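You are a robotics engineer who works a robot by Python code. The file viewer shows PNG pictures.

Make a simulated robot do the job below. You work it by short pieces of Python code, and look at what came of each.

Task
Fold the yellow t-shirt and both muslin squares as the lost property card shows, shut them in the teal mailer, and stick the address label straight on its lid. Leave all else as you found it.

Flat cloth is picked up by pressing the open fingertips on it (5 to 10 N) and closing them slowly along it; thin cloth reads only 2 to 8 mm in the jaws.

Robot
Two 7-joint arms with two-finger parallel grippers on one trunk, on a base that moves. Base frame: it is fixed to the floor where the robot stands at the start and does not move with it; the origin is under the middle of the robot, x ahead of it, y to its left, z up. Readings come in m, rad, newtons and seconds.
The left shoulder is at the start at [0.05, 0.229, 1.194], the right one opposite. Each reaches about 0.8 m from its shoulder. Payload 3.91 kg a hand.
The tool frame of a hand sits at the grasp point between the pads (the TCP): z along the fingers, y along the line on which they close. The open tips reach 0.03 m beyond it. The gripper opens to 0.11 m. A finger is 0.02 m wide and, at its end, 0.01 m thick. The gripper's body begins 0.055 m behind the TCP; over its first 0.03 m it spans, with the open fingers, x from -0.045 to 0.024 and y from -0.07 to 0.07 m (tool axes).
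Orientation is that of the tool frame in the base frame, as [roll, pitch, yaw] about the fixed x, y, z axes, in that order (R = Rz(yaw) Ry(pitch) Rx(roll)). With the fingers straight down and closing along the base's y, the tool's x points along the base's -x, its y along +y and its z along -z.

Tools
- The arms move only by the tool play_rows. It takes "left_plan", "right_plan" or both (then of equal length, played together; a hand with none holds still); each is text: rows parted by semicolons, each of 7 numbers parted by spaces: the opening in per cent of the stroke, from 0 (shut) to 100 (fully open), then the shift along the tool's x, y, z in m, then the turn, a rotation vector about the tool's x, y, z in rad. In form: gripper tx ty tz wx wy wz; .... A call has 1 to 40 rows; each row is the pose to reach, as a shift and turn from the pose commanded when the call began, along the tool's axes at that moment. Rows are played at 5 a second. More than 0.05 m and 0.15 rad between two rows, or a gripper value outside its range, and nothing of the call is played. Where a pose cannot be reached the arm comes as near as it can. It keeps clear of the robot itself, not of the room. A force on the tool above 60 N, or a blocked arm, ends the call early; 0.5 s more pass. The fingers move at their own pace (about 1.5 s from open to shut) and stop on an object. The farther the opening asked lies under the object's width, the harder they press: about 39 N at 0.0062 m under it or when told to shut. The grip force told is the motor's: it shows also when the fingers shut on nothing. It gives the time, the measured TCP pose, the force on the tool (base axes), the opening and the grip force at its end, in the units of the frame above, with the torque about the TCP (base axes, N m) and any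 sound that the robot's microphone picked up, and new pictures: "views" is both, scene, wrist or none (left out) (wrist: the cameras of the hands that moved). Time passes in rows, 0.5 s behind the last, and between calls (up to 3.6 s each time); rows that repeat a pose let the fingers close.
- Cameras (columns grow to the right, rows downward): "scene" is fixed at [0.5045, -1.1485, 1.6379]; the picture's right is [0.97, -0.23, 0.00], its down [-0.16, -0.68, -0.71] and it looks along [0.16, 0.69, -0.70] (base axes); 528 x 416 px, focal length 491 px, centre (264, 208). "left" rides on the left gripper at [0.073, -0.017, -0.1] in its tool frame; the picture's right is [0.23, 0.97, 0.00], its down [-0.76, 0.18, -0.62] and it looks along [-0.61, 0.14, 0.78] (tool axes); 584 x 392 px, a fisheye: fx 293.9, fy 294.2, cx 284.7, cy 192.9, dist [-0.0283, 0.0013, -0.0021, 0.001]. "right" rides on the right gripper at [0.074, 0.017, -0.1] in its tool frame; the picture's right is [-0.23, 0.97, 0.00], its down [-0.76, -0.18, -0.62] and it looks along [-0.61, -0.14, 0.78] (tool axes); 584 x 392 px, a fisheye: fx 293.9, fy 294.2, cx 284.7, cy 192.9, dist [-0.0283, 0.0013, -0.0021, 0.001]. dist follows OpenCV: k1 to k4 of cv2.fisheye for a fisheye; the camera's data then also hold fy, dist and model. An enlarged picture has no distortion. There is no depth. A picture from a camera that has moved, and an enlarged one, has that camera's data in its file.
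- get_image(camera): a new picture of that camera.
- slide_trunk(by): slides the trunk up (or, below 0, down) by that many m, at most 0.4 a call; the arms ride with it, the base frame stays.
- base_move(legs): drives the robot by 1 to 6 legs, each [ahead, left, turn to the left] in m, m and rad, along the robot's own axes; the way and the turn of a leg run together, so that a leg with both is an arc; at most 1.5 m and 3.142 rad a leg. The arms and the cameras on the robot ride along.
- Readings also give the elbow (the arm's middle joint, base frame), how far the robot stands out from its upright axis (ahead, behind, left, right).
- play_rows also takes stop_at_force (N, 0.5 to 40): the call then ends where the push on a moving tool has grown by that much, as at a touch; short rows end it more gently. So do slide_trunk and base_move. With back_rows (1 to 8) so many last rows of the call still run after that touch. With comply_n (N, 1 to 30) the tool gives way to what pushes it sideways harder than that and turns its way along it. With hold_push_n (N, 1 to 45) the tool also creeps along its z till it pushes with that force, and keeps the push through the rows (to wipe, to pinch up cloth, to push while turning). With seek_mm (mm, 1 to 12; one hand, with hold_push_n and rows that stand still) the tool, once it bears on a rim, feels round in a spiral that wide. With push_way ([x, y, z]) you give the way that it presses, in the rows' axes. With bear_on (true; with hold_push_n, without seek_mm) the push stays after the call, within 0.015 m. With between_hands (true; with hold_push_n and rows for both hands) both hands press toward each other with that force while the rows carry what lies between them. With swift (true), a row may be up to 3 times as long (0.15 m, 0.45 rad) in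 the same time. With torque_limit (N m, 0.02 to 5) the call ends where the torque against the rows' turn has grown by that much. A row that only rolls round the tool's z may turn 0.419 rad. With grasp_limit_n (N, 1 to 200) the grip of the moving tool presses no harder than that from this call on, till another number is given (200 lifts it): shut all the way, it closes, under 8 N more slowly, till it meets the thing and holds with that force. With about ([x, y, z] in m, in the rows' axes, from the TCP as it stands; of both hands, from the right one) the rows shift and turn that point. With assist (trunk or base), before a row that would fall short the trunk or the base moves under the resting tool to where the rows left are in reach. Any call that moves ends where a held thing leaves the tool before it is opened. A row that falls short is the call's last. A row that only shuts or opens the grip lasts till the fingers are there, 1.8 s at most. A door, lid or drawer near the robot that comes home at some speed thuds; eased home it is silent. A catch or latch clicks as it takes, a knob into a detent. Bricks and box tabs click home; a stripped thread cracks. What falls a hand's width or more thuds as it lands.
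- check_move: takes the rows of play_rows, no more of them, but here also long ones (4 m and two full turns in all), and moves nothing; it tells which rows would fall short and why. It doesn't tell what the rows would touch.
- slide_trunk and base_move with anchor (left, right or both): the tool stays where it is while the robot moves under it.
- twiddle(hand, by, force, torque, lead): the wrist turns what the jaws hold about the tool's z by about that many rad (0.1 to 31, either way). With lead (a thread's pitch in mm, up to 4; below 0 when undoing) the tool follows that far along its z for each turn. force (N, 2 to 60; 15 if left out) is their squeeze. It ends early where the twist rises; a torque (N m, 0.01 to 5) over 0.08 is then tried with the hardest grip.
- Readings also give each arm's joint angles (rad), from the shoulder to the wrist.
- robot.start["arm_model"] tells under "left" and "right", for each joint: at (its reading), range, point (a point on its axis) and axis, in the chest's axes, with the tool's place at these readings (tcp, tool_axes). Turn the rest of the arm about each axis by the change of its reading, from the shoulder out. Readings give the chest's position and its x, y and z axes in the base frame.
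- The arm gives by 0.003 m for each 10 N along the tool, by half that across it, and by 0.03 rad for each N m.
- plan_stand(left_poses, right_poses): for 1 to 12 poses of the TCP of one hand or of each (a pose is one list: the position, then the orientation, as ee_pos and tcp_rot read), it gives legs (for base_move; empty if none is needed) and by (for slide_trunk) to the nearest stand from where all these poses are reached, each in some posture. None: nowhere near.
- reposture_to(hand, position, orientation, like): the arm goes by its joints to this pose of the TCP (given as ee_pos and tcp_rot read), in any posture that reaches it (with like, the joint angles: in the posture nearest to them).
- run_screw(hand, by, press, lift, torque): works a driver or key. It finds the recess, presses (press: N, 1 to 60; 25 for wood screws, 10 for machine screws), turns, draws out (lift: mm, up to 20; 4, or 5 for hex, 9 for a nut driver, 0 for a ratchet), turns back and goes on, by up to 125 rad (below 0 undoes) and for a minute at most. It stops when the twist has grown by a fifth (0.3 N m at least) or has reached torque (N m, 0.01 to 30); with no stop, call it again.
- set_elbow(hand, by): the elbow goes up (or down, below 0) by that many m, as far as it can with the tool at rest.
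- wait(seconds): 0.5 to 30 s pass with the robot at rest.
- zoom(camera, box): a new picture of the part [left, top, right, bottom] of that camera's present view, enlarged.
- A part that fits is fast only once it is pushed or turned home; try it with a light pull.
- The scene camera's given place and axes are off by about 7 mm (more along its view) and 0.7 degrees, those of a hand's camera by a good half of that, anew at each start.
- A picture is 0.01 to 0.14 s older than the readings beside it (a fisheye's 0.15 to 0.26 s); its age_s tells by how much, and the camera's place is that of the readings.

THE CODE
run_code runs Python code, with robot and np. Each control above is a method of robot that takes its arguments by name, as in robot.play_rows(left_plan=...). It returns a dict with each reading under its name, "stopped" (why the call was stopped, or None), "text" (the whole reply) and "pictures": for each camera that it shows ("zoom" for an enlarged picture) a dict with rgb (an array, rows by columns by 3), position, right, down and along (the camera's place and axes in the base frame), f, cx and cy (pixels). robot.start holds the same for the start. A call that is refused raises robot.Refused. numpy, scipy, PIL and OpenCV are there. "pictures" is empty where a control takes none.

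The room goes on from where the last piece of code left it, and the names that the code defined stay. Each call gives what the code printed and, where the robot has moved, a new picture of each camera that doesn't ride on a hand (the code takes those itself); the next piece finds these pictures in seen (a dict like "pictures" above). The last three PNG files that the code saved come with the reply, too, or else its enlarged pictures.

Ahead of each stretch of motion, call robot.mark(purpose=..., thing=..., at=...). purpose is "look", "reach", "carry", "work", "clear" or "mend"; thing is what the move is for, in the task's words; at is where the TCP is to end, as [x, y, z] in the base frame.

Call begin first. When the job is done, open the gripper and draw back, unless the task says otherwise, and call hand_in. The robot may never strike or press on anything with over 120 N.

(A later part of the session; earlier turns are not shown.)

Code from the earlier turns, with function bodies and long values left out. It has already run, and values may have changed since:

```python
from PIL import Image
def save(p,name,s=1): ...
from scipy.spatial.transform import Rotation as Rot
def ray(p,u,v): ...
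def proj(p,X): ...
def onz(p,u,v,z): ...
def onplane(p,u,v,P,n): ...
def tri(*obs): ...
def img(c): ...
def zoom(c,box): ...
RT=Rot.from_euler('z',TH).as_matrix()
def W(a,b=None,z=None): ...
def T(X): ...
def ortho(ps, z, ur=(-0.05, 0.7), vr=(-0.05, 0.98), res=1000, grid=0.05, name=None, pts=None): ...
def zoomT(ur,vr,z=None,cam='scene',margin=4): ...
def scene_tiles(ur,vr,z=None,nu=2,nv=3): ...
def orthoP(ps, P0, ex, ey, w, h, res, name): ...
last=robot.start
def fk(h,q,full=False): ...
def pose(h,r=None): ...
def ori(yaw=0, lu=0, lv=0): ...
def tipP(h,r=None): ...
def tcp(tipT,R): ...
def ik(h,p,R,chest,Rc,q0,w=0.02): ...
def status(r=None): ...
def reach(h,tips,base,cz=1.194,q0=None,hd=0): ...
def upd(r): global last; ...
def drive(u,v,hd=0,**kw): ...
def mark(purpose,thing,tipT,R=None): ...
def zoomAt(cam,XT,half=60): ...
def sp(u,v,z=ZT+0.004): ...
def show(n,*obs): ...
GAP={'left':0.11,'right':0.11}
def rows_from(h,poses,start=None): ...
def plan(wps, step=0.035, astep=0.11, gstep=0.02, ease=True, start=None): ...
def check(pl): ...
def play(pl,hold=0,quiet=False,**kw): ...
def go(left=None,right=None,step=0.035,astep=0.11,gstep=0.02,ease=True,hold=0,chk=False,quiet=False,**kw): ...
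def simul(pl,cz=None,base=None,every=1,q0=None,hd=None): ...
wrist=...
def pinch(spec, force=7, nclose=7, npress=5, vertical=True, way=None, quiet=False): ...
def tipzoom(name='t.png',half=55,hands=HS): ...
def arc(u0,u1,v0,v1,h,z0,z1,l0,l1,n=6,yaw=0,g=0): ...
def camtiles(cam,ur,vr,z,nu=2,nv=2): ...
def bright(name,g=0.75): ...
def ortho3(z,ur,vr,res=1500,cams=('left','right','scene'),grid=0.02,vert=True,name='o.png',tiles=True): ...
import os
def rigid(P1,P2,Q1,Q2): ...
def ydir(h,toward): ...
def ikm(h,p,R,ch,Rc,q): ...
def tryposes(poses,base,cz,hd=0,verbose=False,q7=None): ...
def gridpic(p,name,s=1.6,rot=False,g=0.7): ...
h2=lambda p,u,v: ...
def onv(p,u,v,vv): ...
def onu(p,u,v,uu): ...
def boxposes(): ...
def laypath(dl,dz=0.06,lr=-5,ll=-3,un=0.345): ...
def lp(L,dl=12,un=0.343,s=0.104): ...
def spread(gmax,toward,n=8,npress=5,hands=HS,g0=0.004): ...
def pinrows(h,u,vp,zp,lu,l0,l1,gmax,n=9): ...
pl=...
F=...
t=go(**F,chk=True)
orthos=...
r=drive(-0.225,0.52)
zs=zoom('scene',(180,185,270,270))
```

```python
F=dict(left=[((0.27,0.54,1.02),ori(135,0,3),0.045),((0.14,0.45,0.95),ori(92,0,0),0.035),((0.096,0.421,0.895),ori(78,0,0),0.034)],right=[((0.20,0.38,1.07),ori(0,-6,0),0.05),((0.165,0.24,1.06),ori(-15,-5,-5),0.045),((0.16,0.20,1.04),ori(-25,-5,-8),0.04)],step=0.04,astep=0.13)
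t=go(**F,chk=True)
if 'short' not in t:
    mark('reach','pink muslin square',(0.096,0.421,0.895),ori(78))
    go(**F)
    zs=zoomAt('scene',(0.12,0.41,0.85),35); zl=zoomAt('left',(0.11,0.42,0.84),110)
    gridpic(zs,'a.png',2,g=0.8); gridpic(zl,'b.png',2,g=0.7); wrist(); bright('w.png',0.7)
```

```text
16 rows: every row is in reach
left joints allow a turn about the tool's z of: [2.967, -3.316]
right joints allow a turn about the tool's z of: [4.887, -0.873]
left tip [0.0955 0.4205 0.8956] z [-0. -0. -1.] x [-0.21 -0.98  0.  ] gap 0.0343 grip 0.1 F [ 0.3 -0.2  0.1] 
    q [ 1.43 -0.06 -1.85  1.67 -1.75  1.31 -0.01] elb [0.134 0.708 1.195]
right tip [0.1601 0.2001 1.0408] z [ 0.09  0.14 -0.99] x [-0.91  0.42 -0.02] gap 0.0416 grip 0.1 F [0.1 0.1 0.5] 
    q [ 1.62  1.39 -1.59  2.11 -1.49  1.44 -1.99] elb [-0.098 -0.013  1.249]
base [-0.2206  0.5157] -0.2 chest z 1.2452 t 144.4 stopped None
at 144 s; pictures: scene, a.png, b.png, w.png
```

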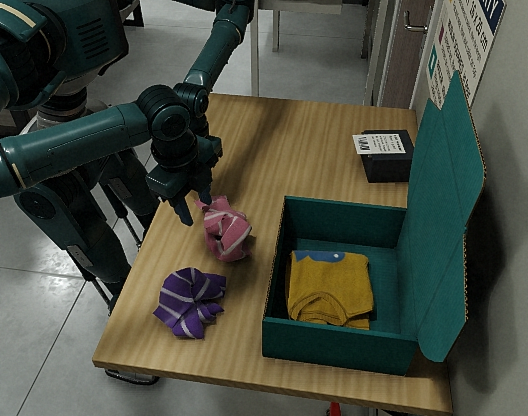

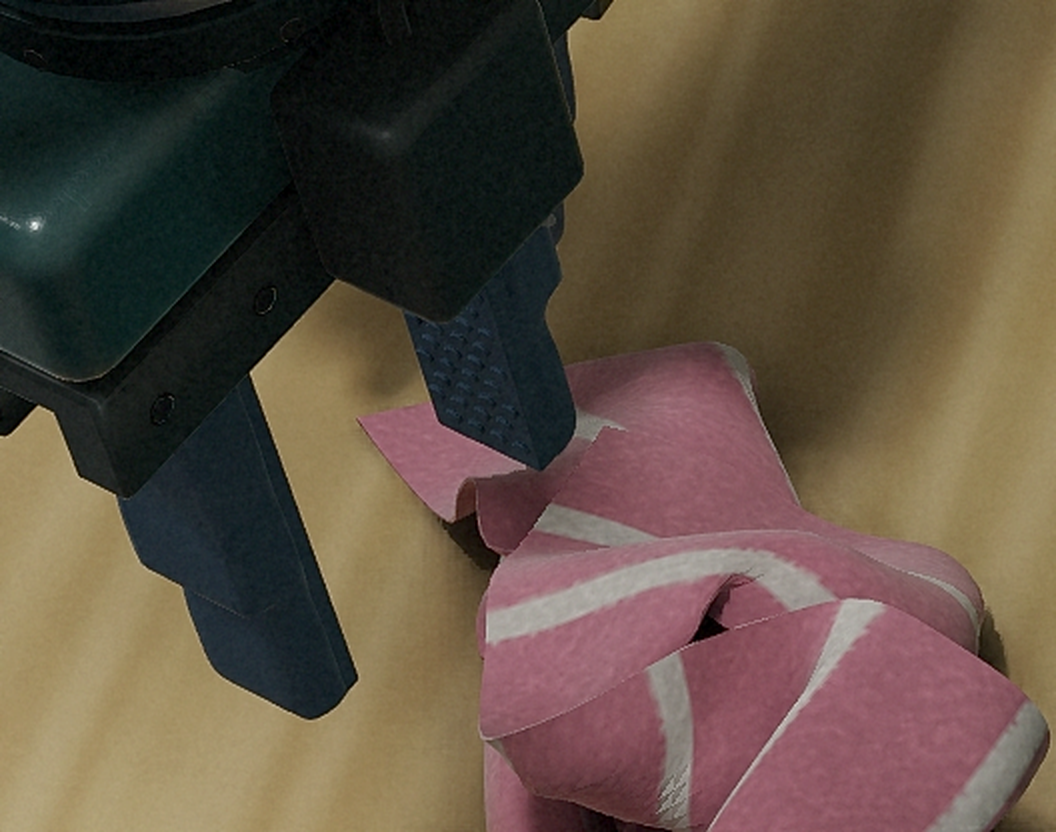

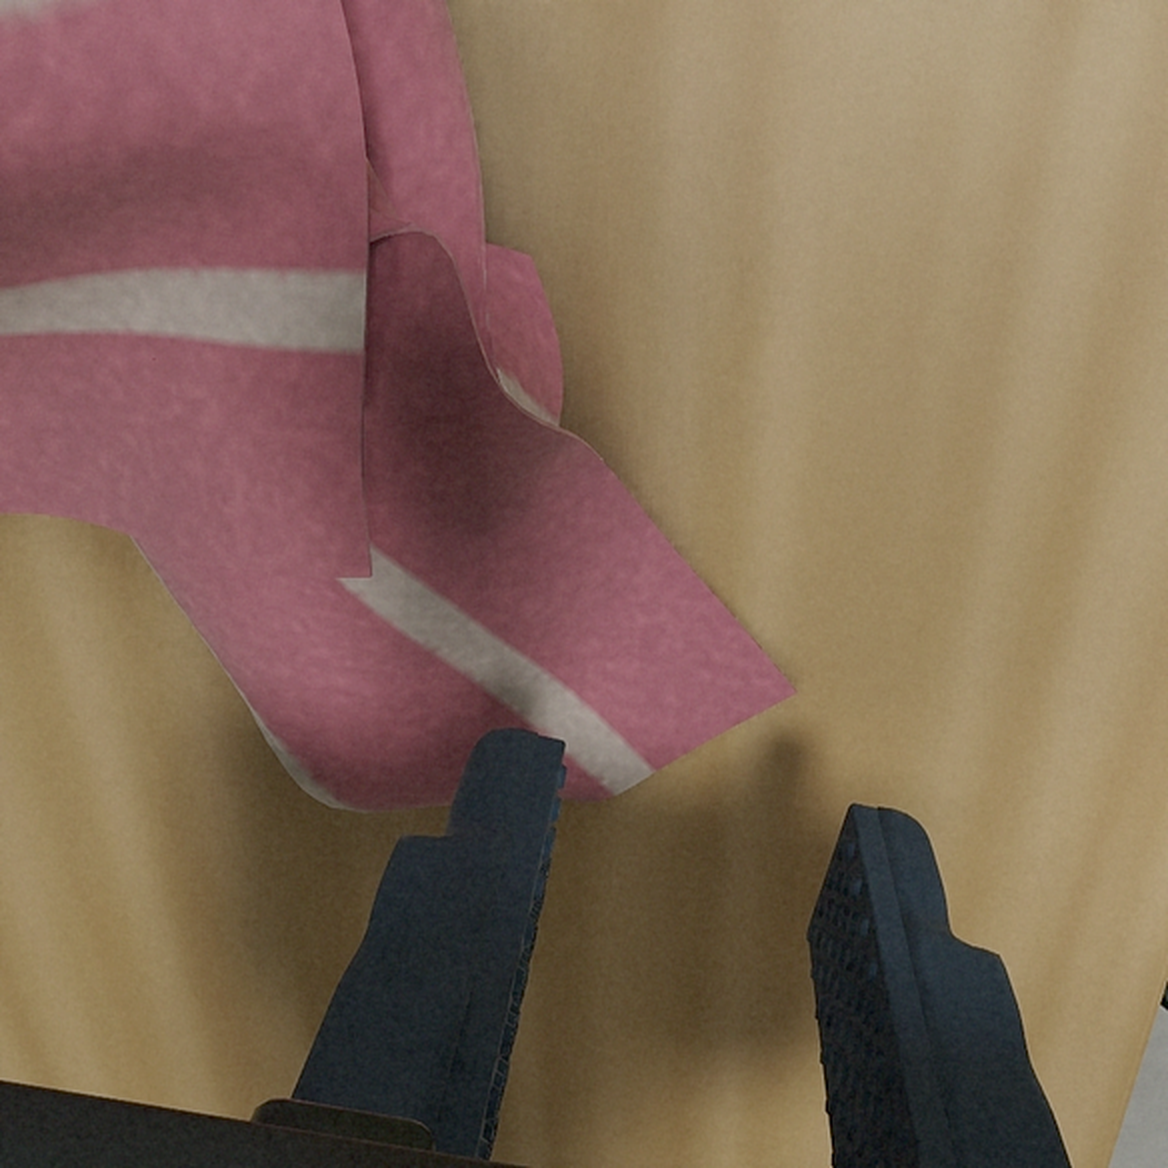

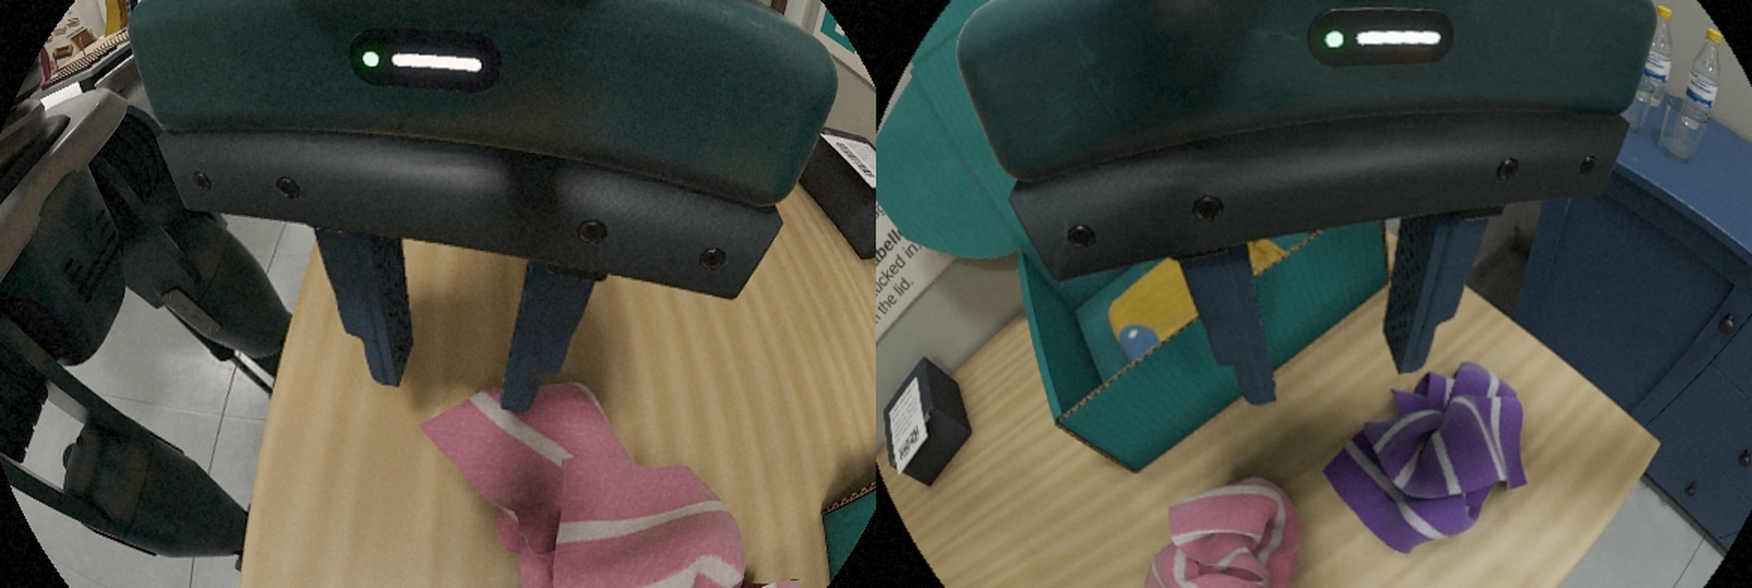

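```python
show('A',h2(zs,357,418),h2(zl,797,692))
show('B',h2(zs,603,428),h2(zl,372,577))
show('A yedge',h2(zs,455,520),h2(zl,580,435))
show('B stripe',h2(zs,546,506),h2(zl,365,352))
show('4th?',h2(zs,500,552),h2(zl,530,256))
for n,(u,v) in dict(A=(797,692),xs=(655,770),y=(680,545)).items(): print(n,T(onz(zl,u/2,v/2,0.835)))
```

```text
A [0.0807 0.421  0.8343] [0.0012, 0.0012]
B [0.139  0.3932 0.8668] [0.0015, 0.0015]
A yedge [0.1125 0.3793 0.8517] [0.0018, 0.0018]
B stripe [0.1345 0.3671 0.8708] [0.0019, 0.0019]
4th? [0.1212 0.3613 0.8598] [0.0033, 0.0033]
A [0.0818 0.4212 0.835 ]
xs [0.1052 0.4355 0.835 ]
y [0.1011 0.3985 0.835 ]
at 144 s; pictures: none, as the robot has not moved
```

```python
def pinch(spec,force=7,nclose=5,npress=4,vertical=False,quiet=False):
    pl={}
    for h,(d0,d1) in spec.items():
        p,R=pose(h); g=GAP[h]; rows=[]
        for i in range(npress): rows.append((p+RT@np.array(d0)*min(1,(i+1)/2),R,g))
        for i in range(nclose):
            a=(i+1)/nclose; gg=g*(1-a); rows.append((p+RT@(np.array(d0)+a*np.array(d1)),R,gg))
        rows+= [rows[-1]]*2
        pl[h]=rows
    kw={}
    if vertical:
        w=np.mean([pose(h)[1].T@np.array([0,0,-1.]) for h in spec],0); kw['push_way']=[float(x) for x in w/np.linalg.norm(w)]
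    r=play(pl,hold_push_n=force,quiet=True,**kw)
    if r['stopped']:
        print('pinch:',r['stopped'])
        r=play({h:[(pose(h)[0]+[0,0,-0.001],pose(h)[1],0)]*3 for h in spec},quiet=True)
    if not quiet: status()
    return r
mark('work','pink muslin square',(0.11,0.416,0.842),ori(80))
go(left=[((0.100,0.418,0.847),ori(80),0.032)],step=0.02,quiet=True)
pinch({'left':((0,0,0),(0.008,-0.001,0))},force=7)
tipzoom(hands=('left',),half=70)
```

```text
left tip [0.1075 0.4168 0.8419] z [ 0.   -0.01 -1.  ] x [-0.18 -0.98  0.  ] gap 0.0 grip 28.4 F [-1.1 -0.1  7. ] 
    q [ 1.33 -0.09 -1.93  1.53 -1.82  1.23 -0.04] elb [0.125 0.7   1.165]
right tip [0.1594 0.2003 1.0413] z [ 0.09  0.14 -0.99] x [-0.91  0.42 -0.02] gap 0.0416 grip 0.1 F [ 0.3 -0.1  0.6] 
    q [ 1.62  1.39 -1.58  2.11 -1.49  1.44 -1.99] elb [-0.098 -0.013  1.249]
base [-0.2206  0.5157] -0.2 chest z 1.2451 t 147.8 stopped None
at 148 s; pictures: scene, t.png
```

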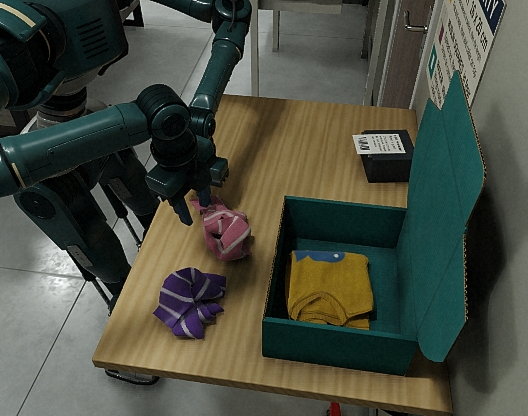

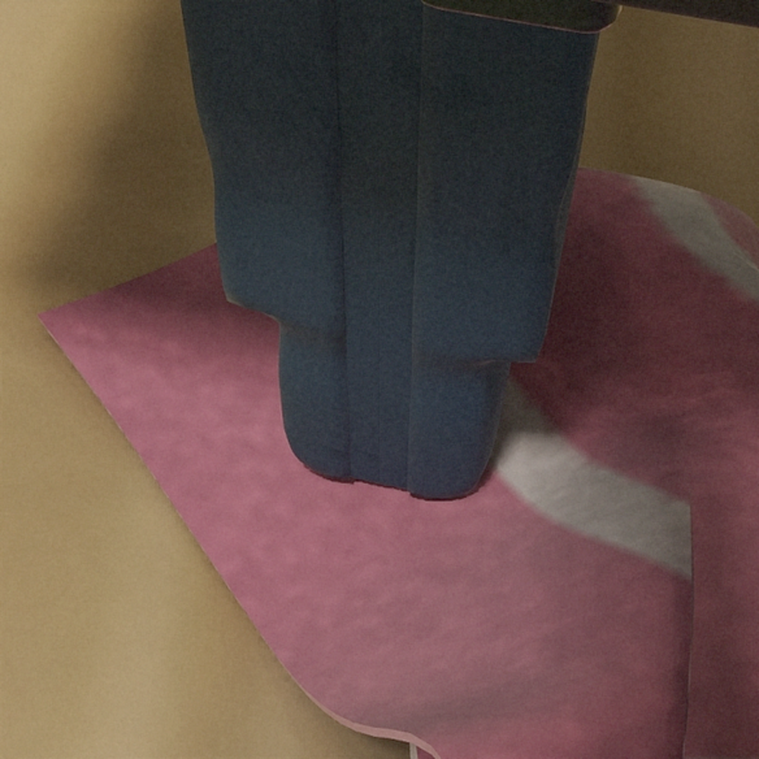

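```python
p,R=pose('left'); print(last['left_moment'],R.T@np.array(last['left_moment']),R.T@np.array(last['left_ft_force']),R[:,1],R[:,2])
zl=zoomAt('left',(0.10,0.415,0.835),120); gridpic(zl,'b.png',2,g=0.7)
orthos([[zl]],0.835,(0.05,0.17),(0.34,0.47),6000,grid=0.01,g=0.75)
```

```text
[0.0, -0.01, 0.0] [ 0.0085 -0.0052  0.0001] [ 0.3555  1.069  -7.0022] [-0.8519  0.5237 -0.0036] [ 0.0004 -0.0061 -1.    ]
at 148 s; pictures: b.png, o.png
```

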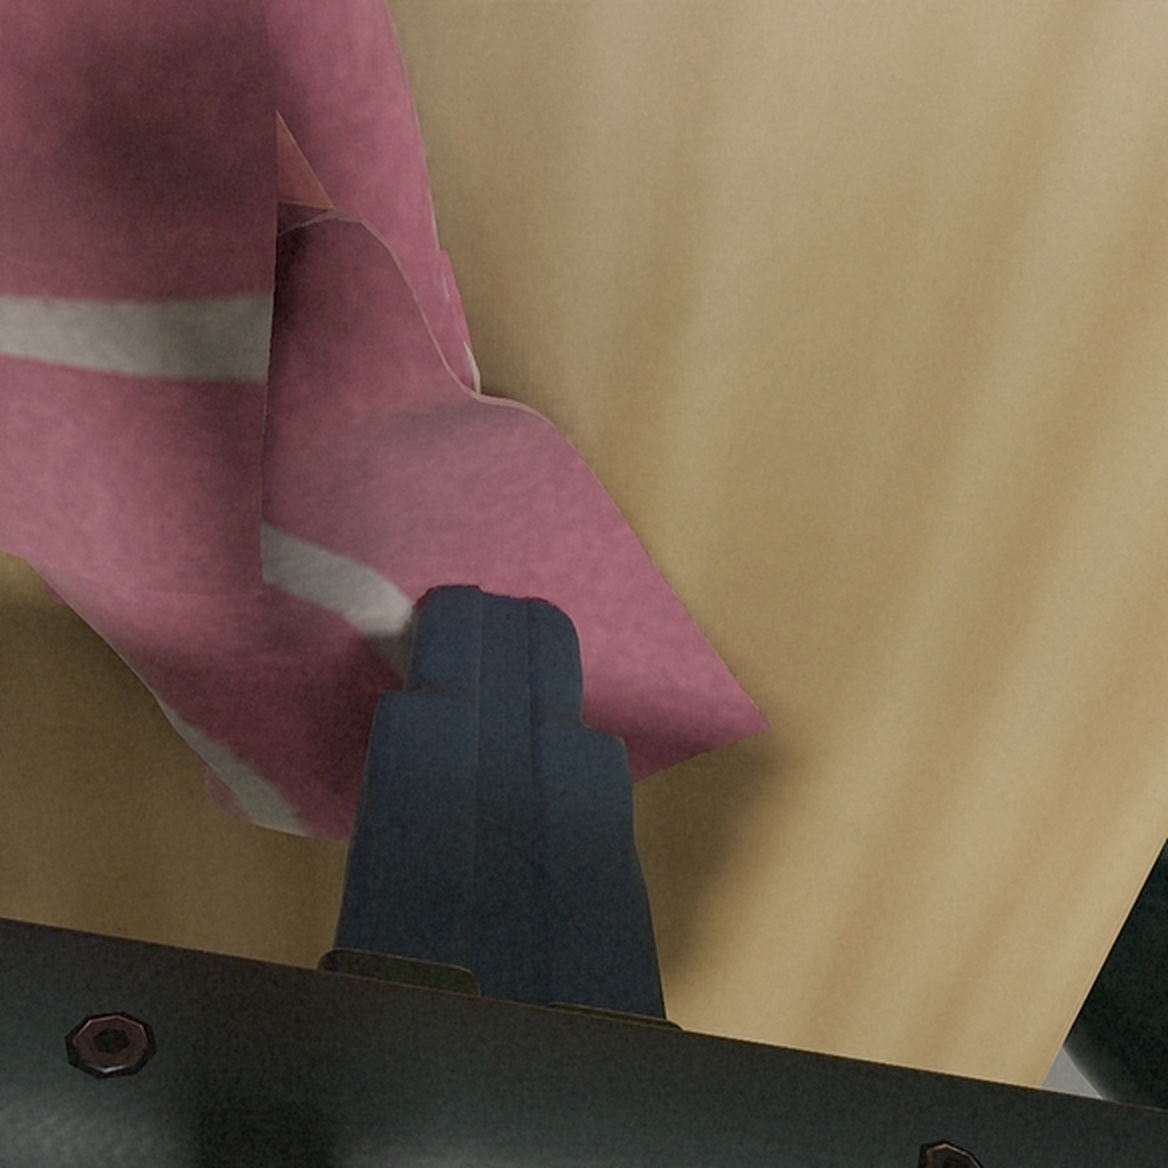

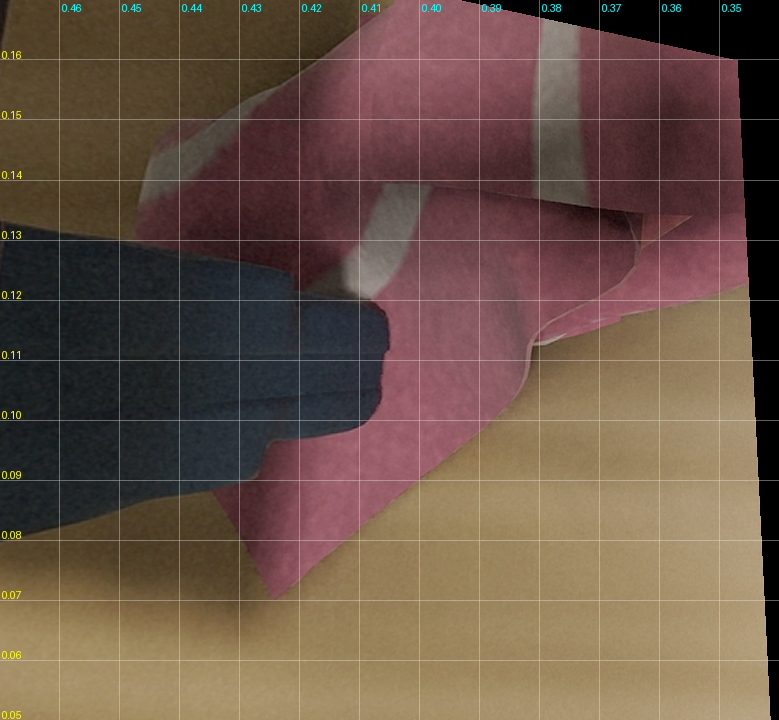

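```python
mark('mend','pink muslin square',(0.099,0.419,0.842),ori(80,-1))
go(left=[((0.104,0.418,0.856),ori(80,-0.5),0.02),((0.0995,0.419,0.855),ori(80,-1),0.034),((0.0995,0.419,0.846),ori(80,-1),0.034)],step=0.012,gstep=0.012,quiet=True)
M0=np.array(last['left_moment']); print(M0,last['left_ft_force'])
def press(hands,force=8,n=5):
    r=play({h:[(*pose(h),GAP[h])]*n for h in hands},hold_push_n=force,quiet=True)
    for h in hands:
        p,R=pose(h); Fo=R.T@np.array(r[h+'_ft_force']); M=R.T@np.array(r[h+'_moment'])
        # contact point (tool y) from Mx = y*Fz - z*Fy, z=0.039
        print(h,'tip',tipP(h),'F',Fo.round(1),'M',M.round(3),'y off %.4f'%((M[0]+0.039*Fo[1])/Fo[2]),'x off %.4f'%(-(M[1]-0.039*Fo[0])/Fo[2]),'ydir',(RT.T@R[:,1]).round(3))
    return r
r=press(['left']); tipzoom(hands=('left',),half=90)
```

```text
[ 0.02 -0.01  0.  ] [-0.1, -0.2, 0.6]
left tip [0.1006 0.4192 0.8417] F [-1.3  0.9 -8.8] M [ 0.18  -0.051 -0.03 ] y off -0.0243 x off -0.0002 ydir [-0.985  0.169 -0.023]
at 150 s; pictures: scene, t.png
```

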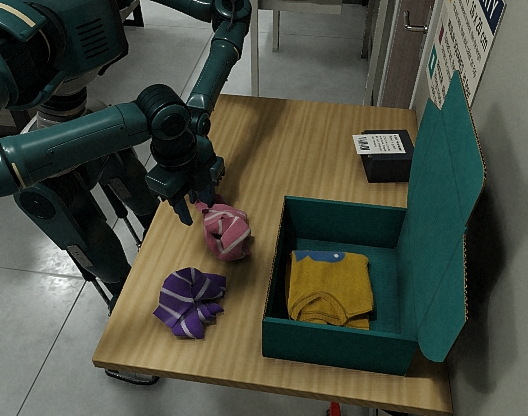

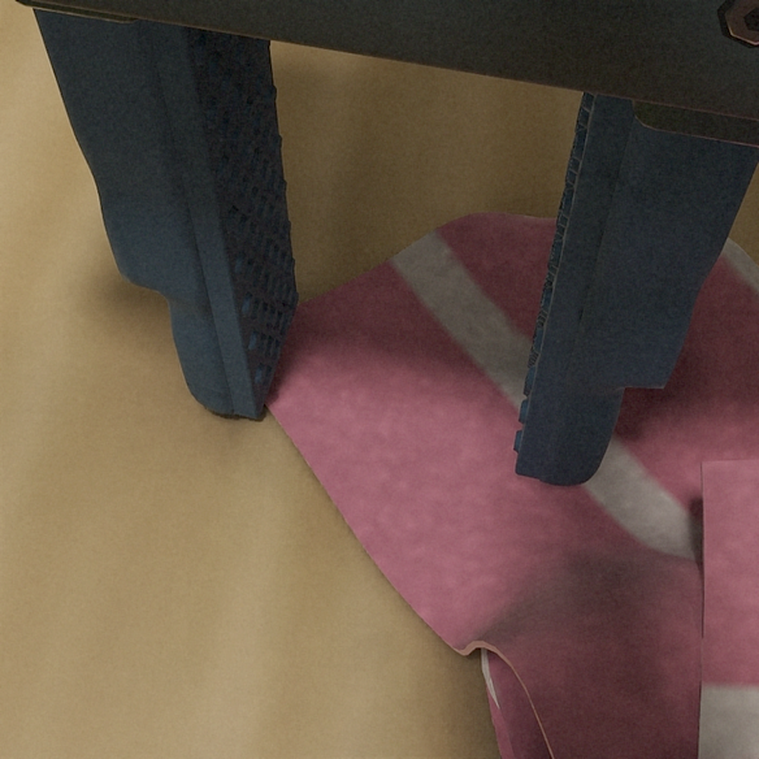

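```python
def press(hands,force=8,n=5,tilt=None,M0=None):
    pl={}
    for h in hands:
        p,R=pose(h); a=np.radians((tilt or {}).get(h,0)); R2=R@Rot.from_rotvec([a,0,0]).as_matrix()
        p2=p+0.039*R[:,2]-0.039*R2[:,2]
        pl[h]=[(p2,R2,GAP[h])]*n
    r=play(pl,hold_push_n=force,quiet=True); out={}
    for h in hands:
        p,R=pose(h); Fo=R.T@np.array(r[h+'_ft_force']); M=R.T@(np.array(r[h+'_moment'])-(M0 or {}).get(h,0))
        out[h]=(M[0]+0.039*Fo[1])/Fo[2]
        print(h,'tip',tipP(h),'F',Fo.round(1),'M',M.round(3),'y off %.4f'%out[h],'ydir',(RT.T@R[:,1]).round(3))
    return out
# +tilt about tool x moves the +y finger along +z (down)
o=press(['left'],tilt={'left':2.0},n=3,M0={'left':M0})
```

```text
left tip [0.1005 0.4193 0.842 ] F [-1.6 -0.8 -9.7] M [-0.253 -0.09   0.047] y off 0.0293 ydir [-0.984  0.169 -0.048]
at 151 s; pictures: scene
```

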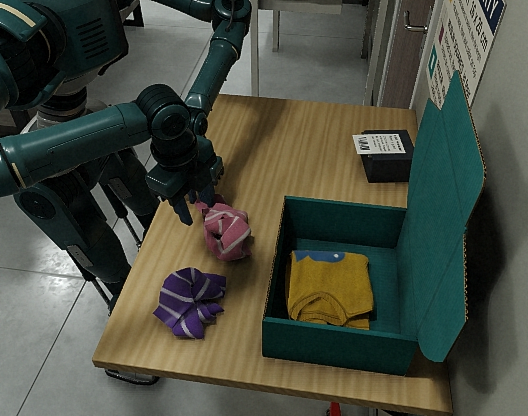

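```python
def pinch(spec,force=7,nclose=5,npress=4,tilt=None,quiet=False):
    pl={}
    for h,(d0,d1) in spec.items():
        p,R=pose(h); g=GAP[h]; rows=[]
        a=np.radians((tilt or {}).get(h,0)); R2=R@Rot.from_rotvec([a,0,0]).as_matrix(); p=p+0.039*R[:,2]-0.039*R2[:,2]; R=R2
        for i in range(npress): rows.append((p+RT@np.array(d0)*min(1,(i+1)/2),R,g))
        for i in range(nclose):
            a=(i+1)/nclose; gg=g*(1-a); rows.append((p+RT@(np.array(d0)+a*np.array(d1)),R,gg))
        rows+= [rows[-1]]*2
        pl[h]=rows
    r=play(pl,hold_push_n=force,quiet=True)
    if r['stopped']:
        print('pinch:',r['stopped'])
        r=play({h:[(pose(h)[0]+[0,0,-0.001],pose(h)[1],0)]*3 for h in spec},quiet=True)
    if not quiet: status()
    return r
pinch({'left':((0,0,0),(0.008,-0.001,0))},force=9,npress=2,nclose=7,tilt={'left':-0.9})
tipzoom(hands=('left',),half=70)
```

```text
left tip [0.1084 0.4175 0.8417] z [ 0.04 -0.   -1.  ] x [-0.17 -0.99 -0.  ] gap 0.0 grip 30.1 F [-0.2  0.2  8.9] 
    q [ 1.34 -0.09 -1.94  1.55 -1.86  1.23  0.  ] elb [0.126 0.699 1.167]
right tip [0.1595 0.2004 1.0413] z [ 0.09  0.14 -0.99] x [-0.91  0.42 -0.02] gap 0.0416 grip 0.1 F [0.4 0.1 0.5] 
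    q [ 1.62  1.39 -1.58  2.11 -1.49  1.44 -1.99] elb [-0.098 -0.013  1.249]
base [-0.2206  0.5157] -0.2 chest z 1.2451 t 153.6 stopped None
at 154 s; pictures: scene, t.png
```

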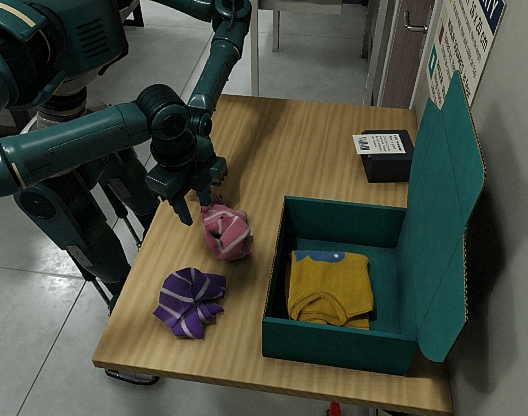

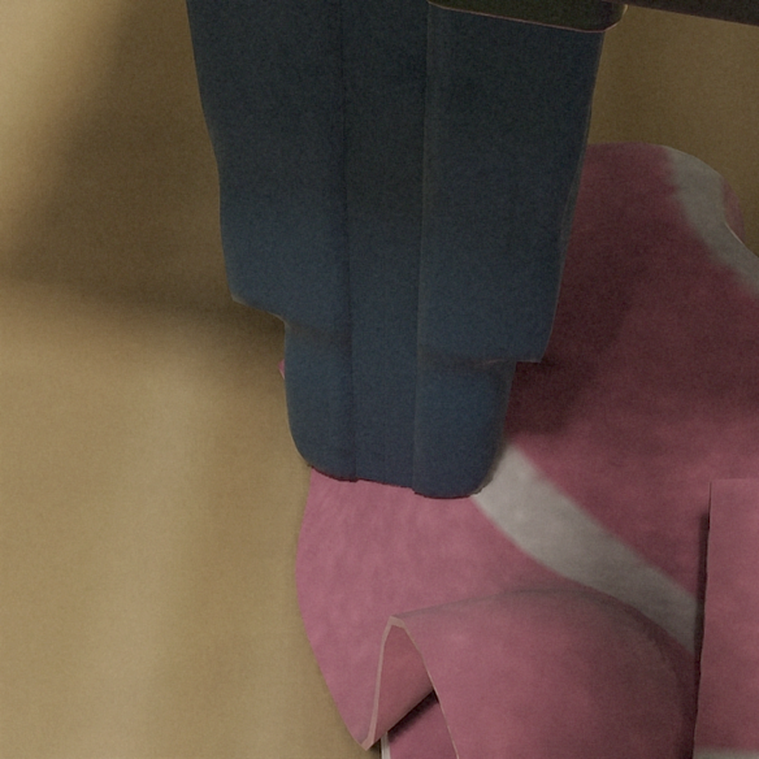

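```python
go(left=[((0.106,0.42,0.866),None,0)],step=0.01)
tipzoom(hands=('left',),half=90)
zs=zoomAt('scene',(0.12,0.41,0.85),30); gridpic(zs,'a.png',1.5,g=0.8)
```

```text
left joints allow a turn about the tool's z of: [2.967, -3.491]
left tip [0.1055 0.4214 0.8624] z [ 0.04  0.   -1.  ] x [-0.17 -0.98 -0.01] gap 0.0 grip 29.9 F [ 0.2 -0.2  0. ] 
    q [ 1.37 -0.07 -1.91  1.61 -1.83  1.26  0.02] elb [0.13  0.705 1.178]
right tip [0.1599 0.2002 1.0413] z [ 0.09  0.14 -0.99] x [-0.91  0.42 -0.02] gap 0.0416 grip 0.1 F [0.4 0.1 0.5] 
    q [ 1.62  1.39 -1.58  2.11 -1.49  1.44 -1.99] elb [-0.098 -0.013  1.249]
base [-0.2206  0.5157] -0.2 chest z 1.245 t 154.6 stopped None
at 155 s; pictures: scene, t.png, a.png
```

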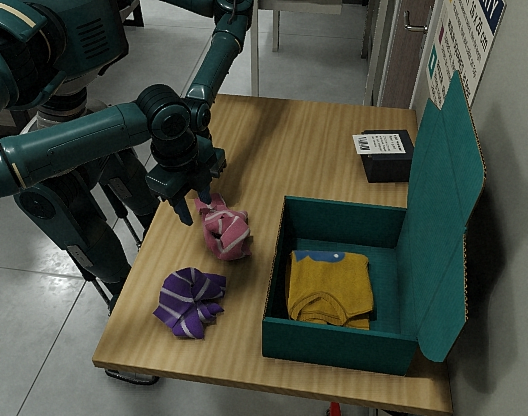

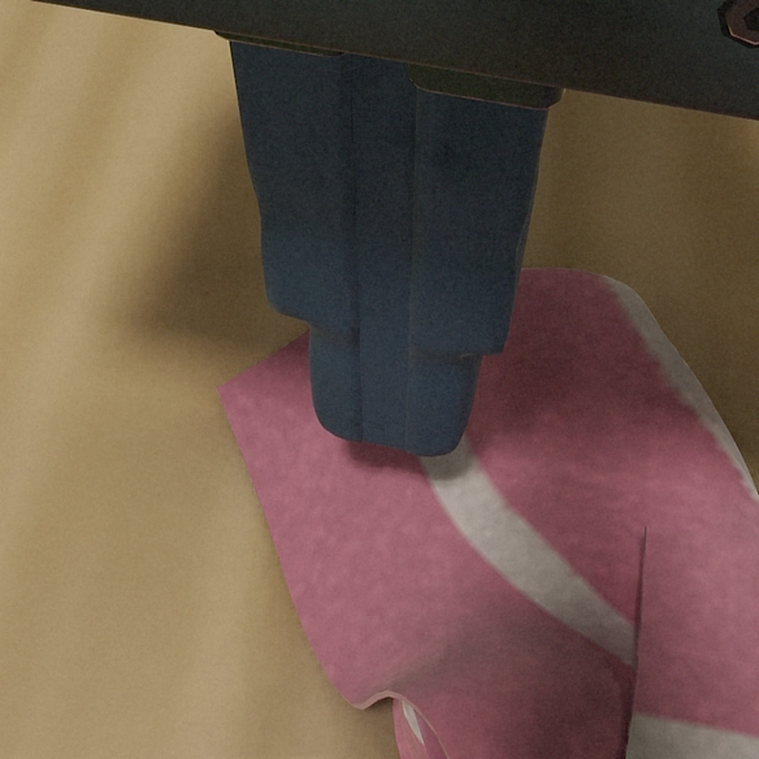

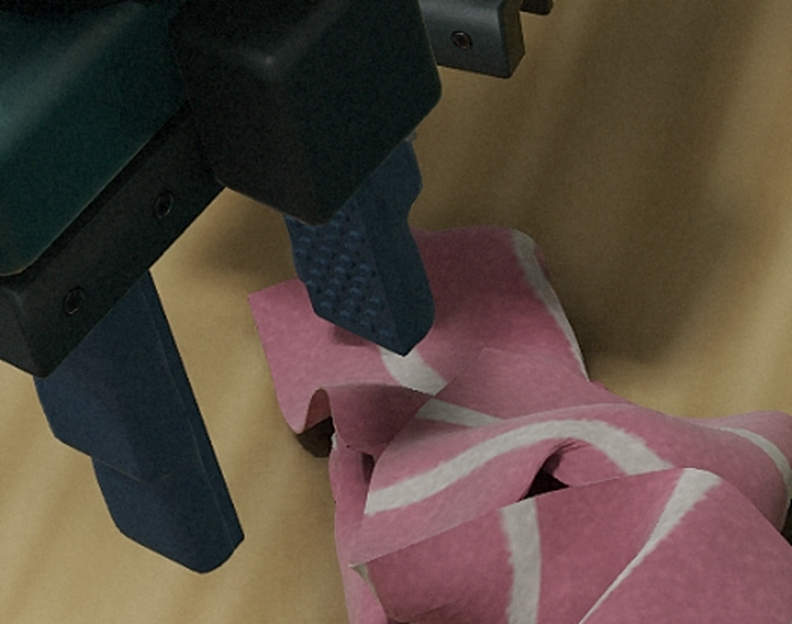

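```python
zl=zoomAt('left',(0.14,0.385,0.86),110); zs=zoomAt('scene',(0.16,0.36,0.86),42); zr=zoomAt('right',(0.17,0.34,0.86),60)
gridpic(zs,'a.png',2,g=0.8); gridpic(zl,'b.png',2,g=0.7); gridpic(zr,'c.png',2,g=0.7)
```

```text
at 155 s; pictures: a.png, b.png, c.png
```

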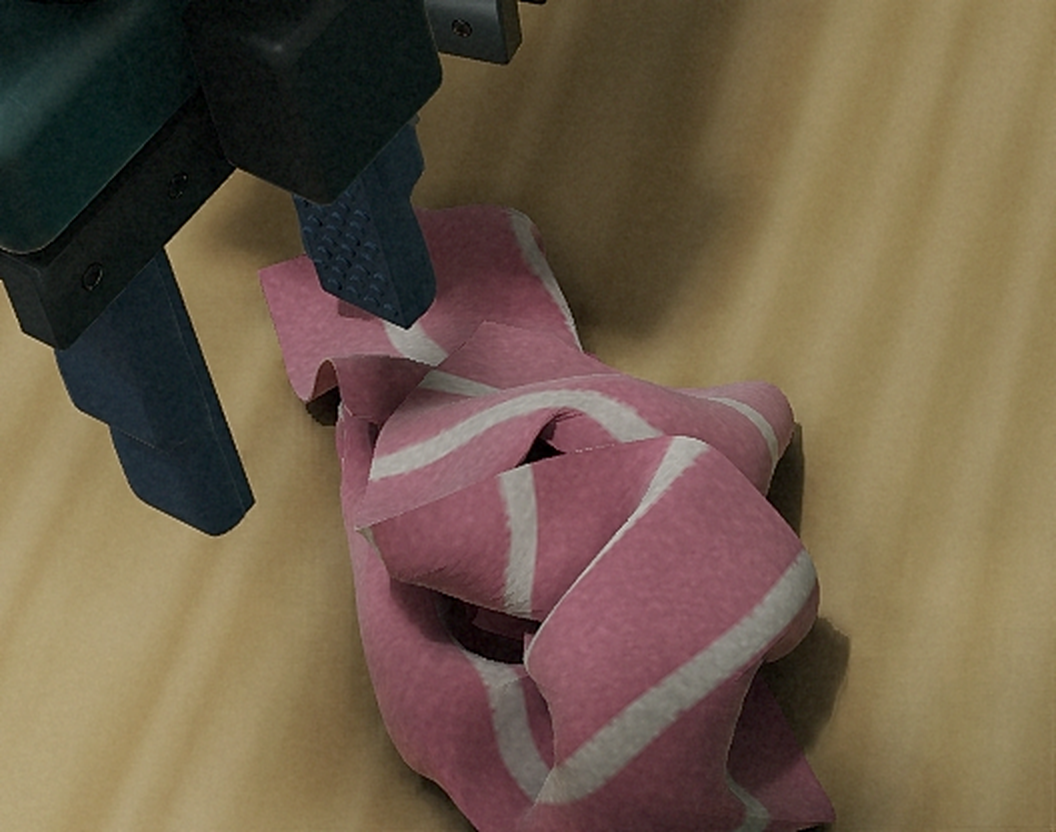

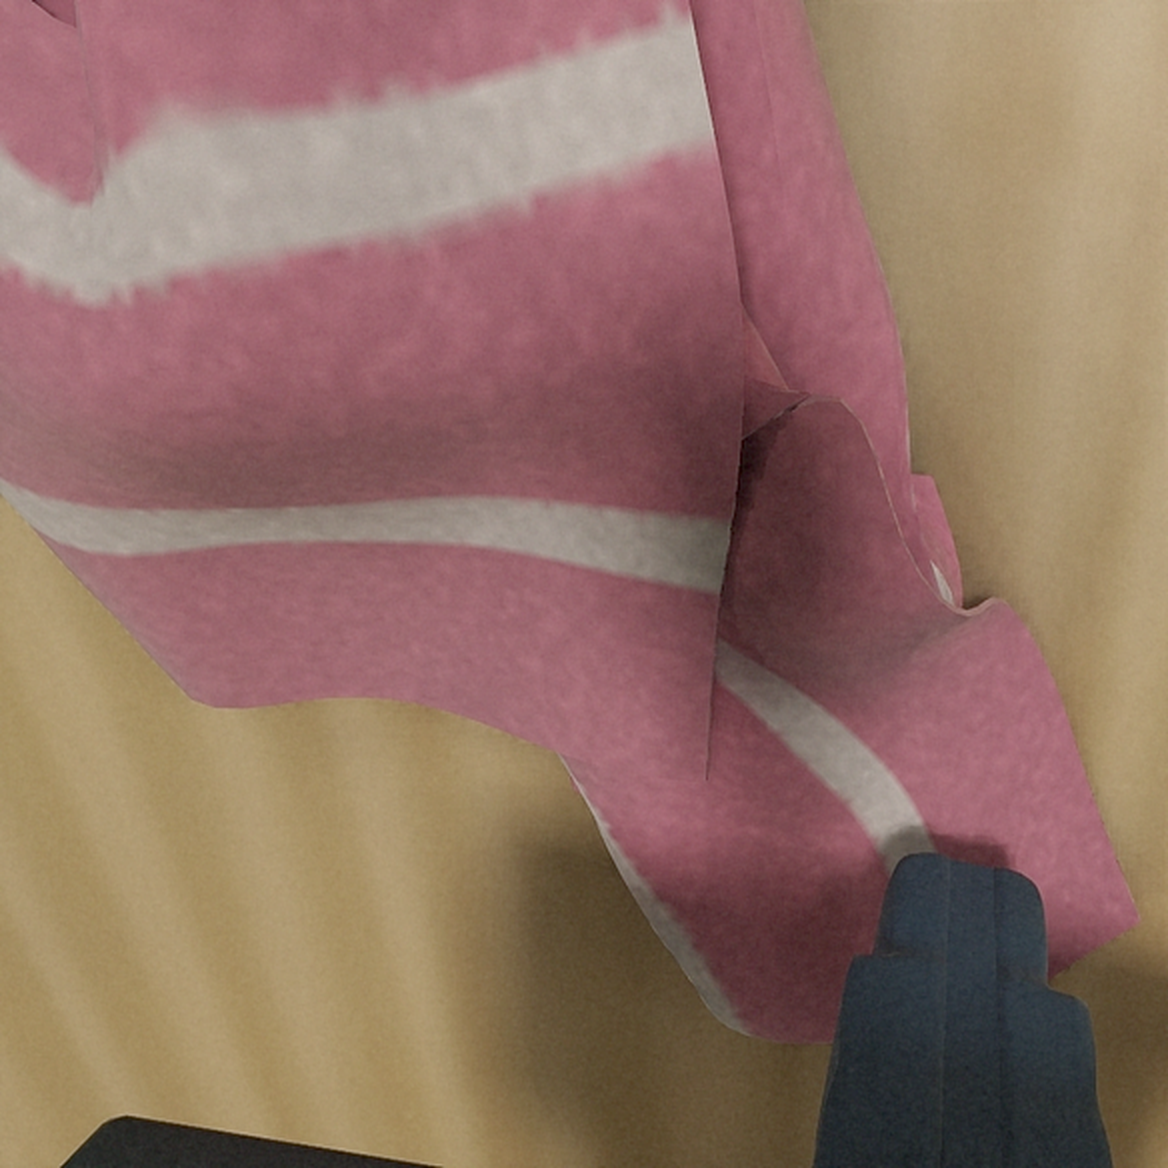

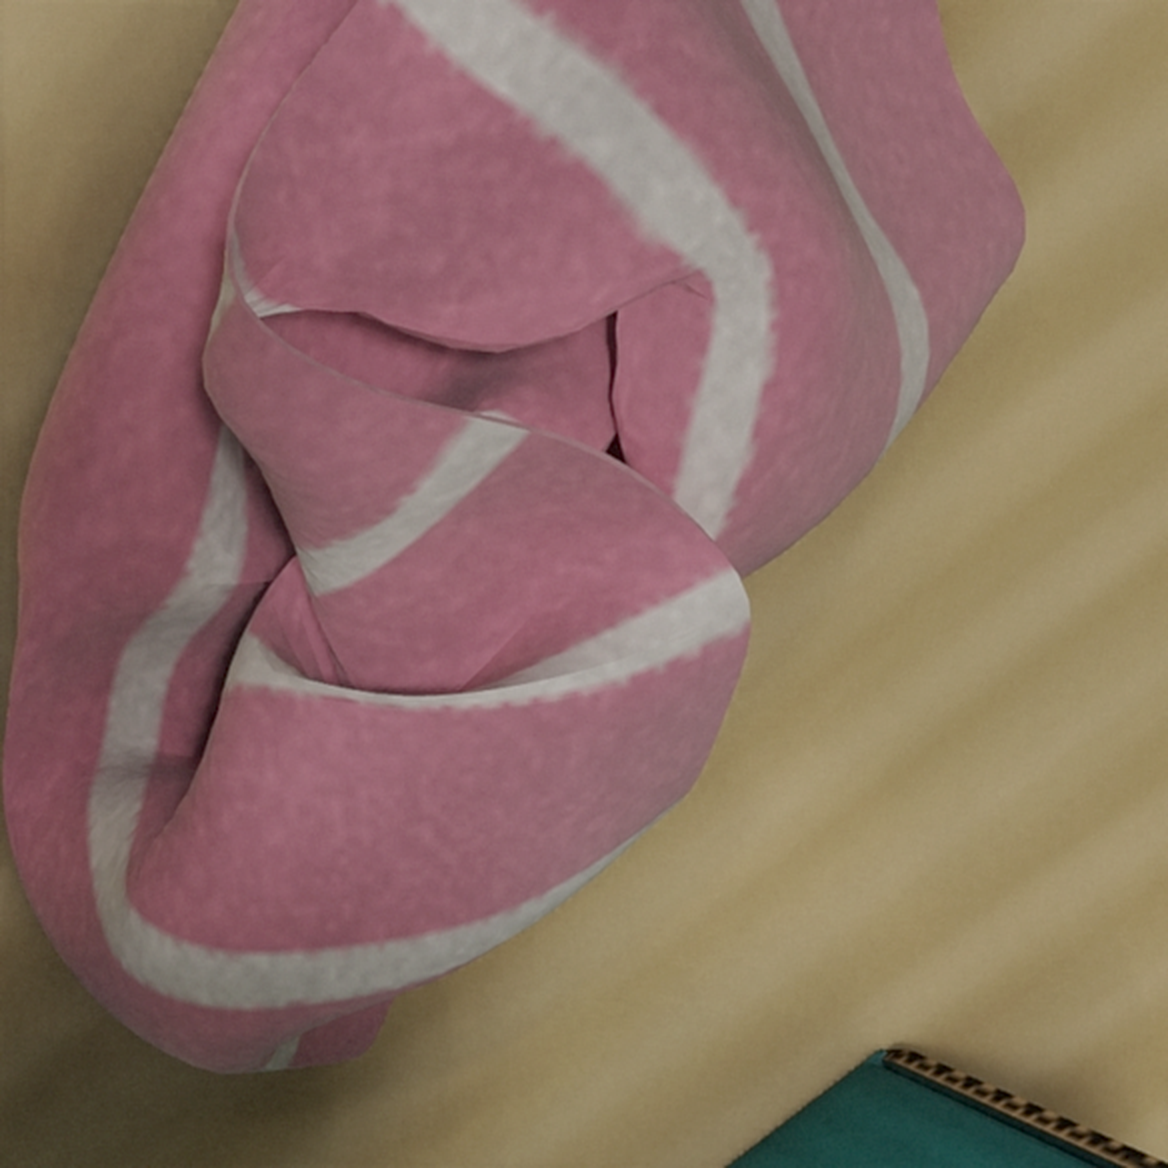

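```python
show('B',h2(zs,484,323),h2(zl,708,780))
show('B s1 near',h2(zs,431,372),h2(zl,722,595))
show('B s1 far',h2(zs,420,386),h2(zl,728,520))
show('B s2',h2(zs,375,456),h2(zl,712,148))
show('A',h2(zs,259,272),h2(zl,1140,918))
show('A stripe2 end',h2(zs,515,211),h2(zl,740,1030))
show('B yedge',h2(zs,775,385),h2(zl,200,703))
print(T(onz(zl,780/2,720/2,0.845)),T(onz(zl,780/2,720/2,0.855)))
```

```text
B [0.1413 0.4021 0.8508] [0.0019, 0.0019]
B s1 near [0.1354 0.3772 0.8584] [0.0022, 0.0022]
B s1 far [0.1341 0.3695 0.8606] [0.0015, 0.0015]
B s2 [0.1314 0.3397 0.8677] [0.0016, 0.0016]
A [0.0788 0.429  0.8319] [0.0011, 0.0011]
A stripe2 end [0.1402 0.4412 0.8509] [0.0021, 0.0021]
B yedge [0.2102 0.398  0.8452] [0.0022, 0.0022]
[0.1338 0.397  0.845 ] [0.1319 0.3935 0.855 ]
at 155 s; pictures: none, as the robot has not moved
```

```python
def nom(real,R): return np.array(real)-0.009*(RT.T@R[:,2])
RB=ori(80,-44,8); zB=RT.T@RB[:,2]; fwd=np.array([0.985,-0.17,0])
Pc=np.array([0.157,0.381,0.855])
pre=nom(Pc-0.014*fwd-0.028*zB,RB)
F=dict(left=[((0.105,0.41,0.892),ori(80,-20,4),0.02),(pre,RB,0.03)],step=0.02,astep=0.12)
t=go(**F,chk=True)
if 'short' not in t:
    mark('reach','pink muslin square',nom(Pc,RB),RB)
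    go(**F)
    zl=zoomAt('left',(0.14,0.385,0.86),110); zs=zoomAt('scene',(0.14,0.38,0.86),35)
    gridpic(zs,'a.png',2,g=0.8); gridpic(zl,'b.png',2,g=0.7)
```

```text
8 rows: every row is in reach
left joints allow a turn about the tool's z of: [3.665, -2.618]
left tip [0.1179 0.3876 0.8809] z [ 0.69 -0.12 -0.71] x [-0.17 -0.99  0.  ] gap 0.0297 grip 0.0 F [ 0.1 -0.8 -0.6] 
    q [ 1.37 -0.3  -2.15  1.78 -2.58  1.55  0.64] elb [0.113 0.639 1.174]
right tip [0.1599 0.2002 1.0413] z [ 0.09  0.14 -0.99] x [-0.91  0.42 -0.02] gap 0.0416 grip 0.0 F [0.4 0.1 0.5] 
    q [ 1.63  1.39 -1.58  2.11 -1.49  1.44 -1.99] elb [-0.098 -0.013  1.248]
base [-0.2206  0.5157] -0.2 chest z 1.2441 t 156.6 stopped None
at 157 s; pictures: scene, a.png, b.png
```

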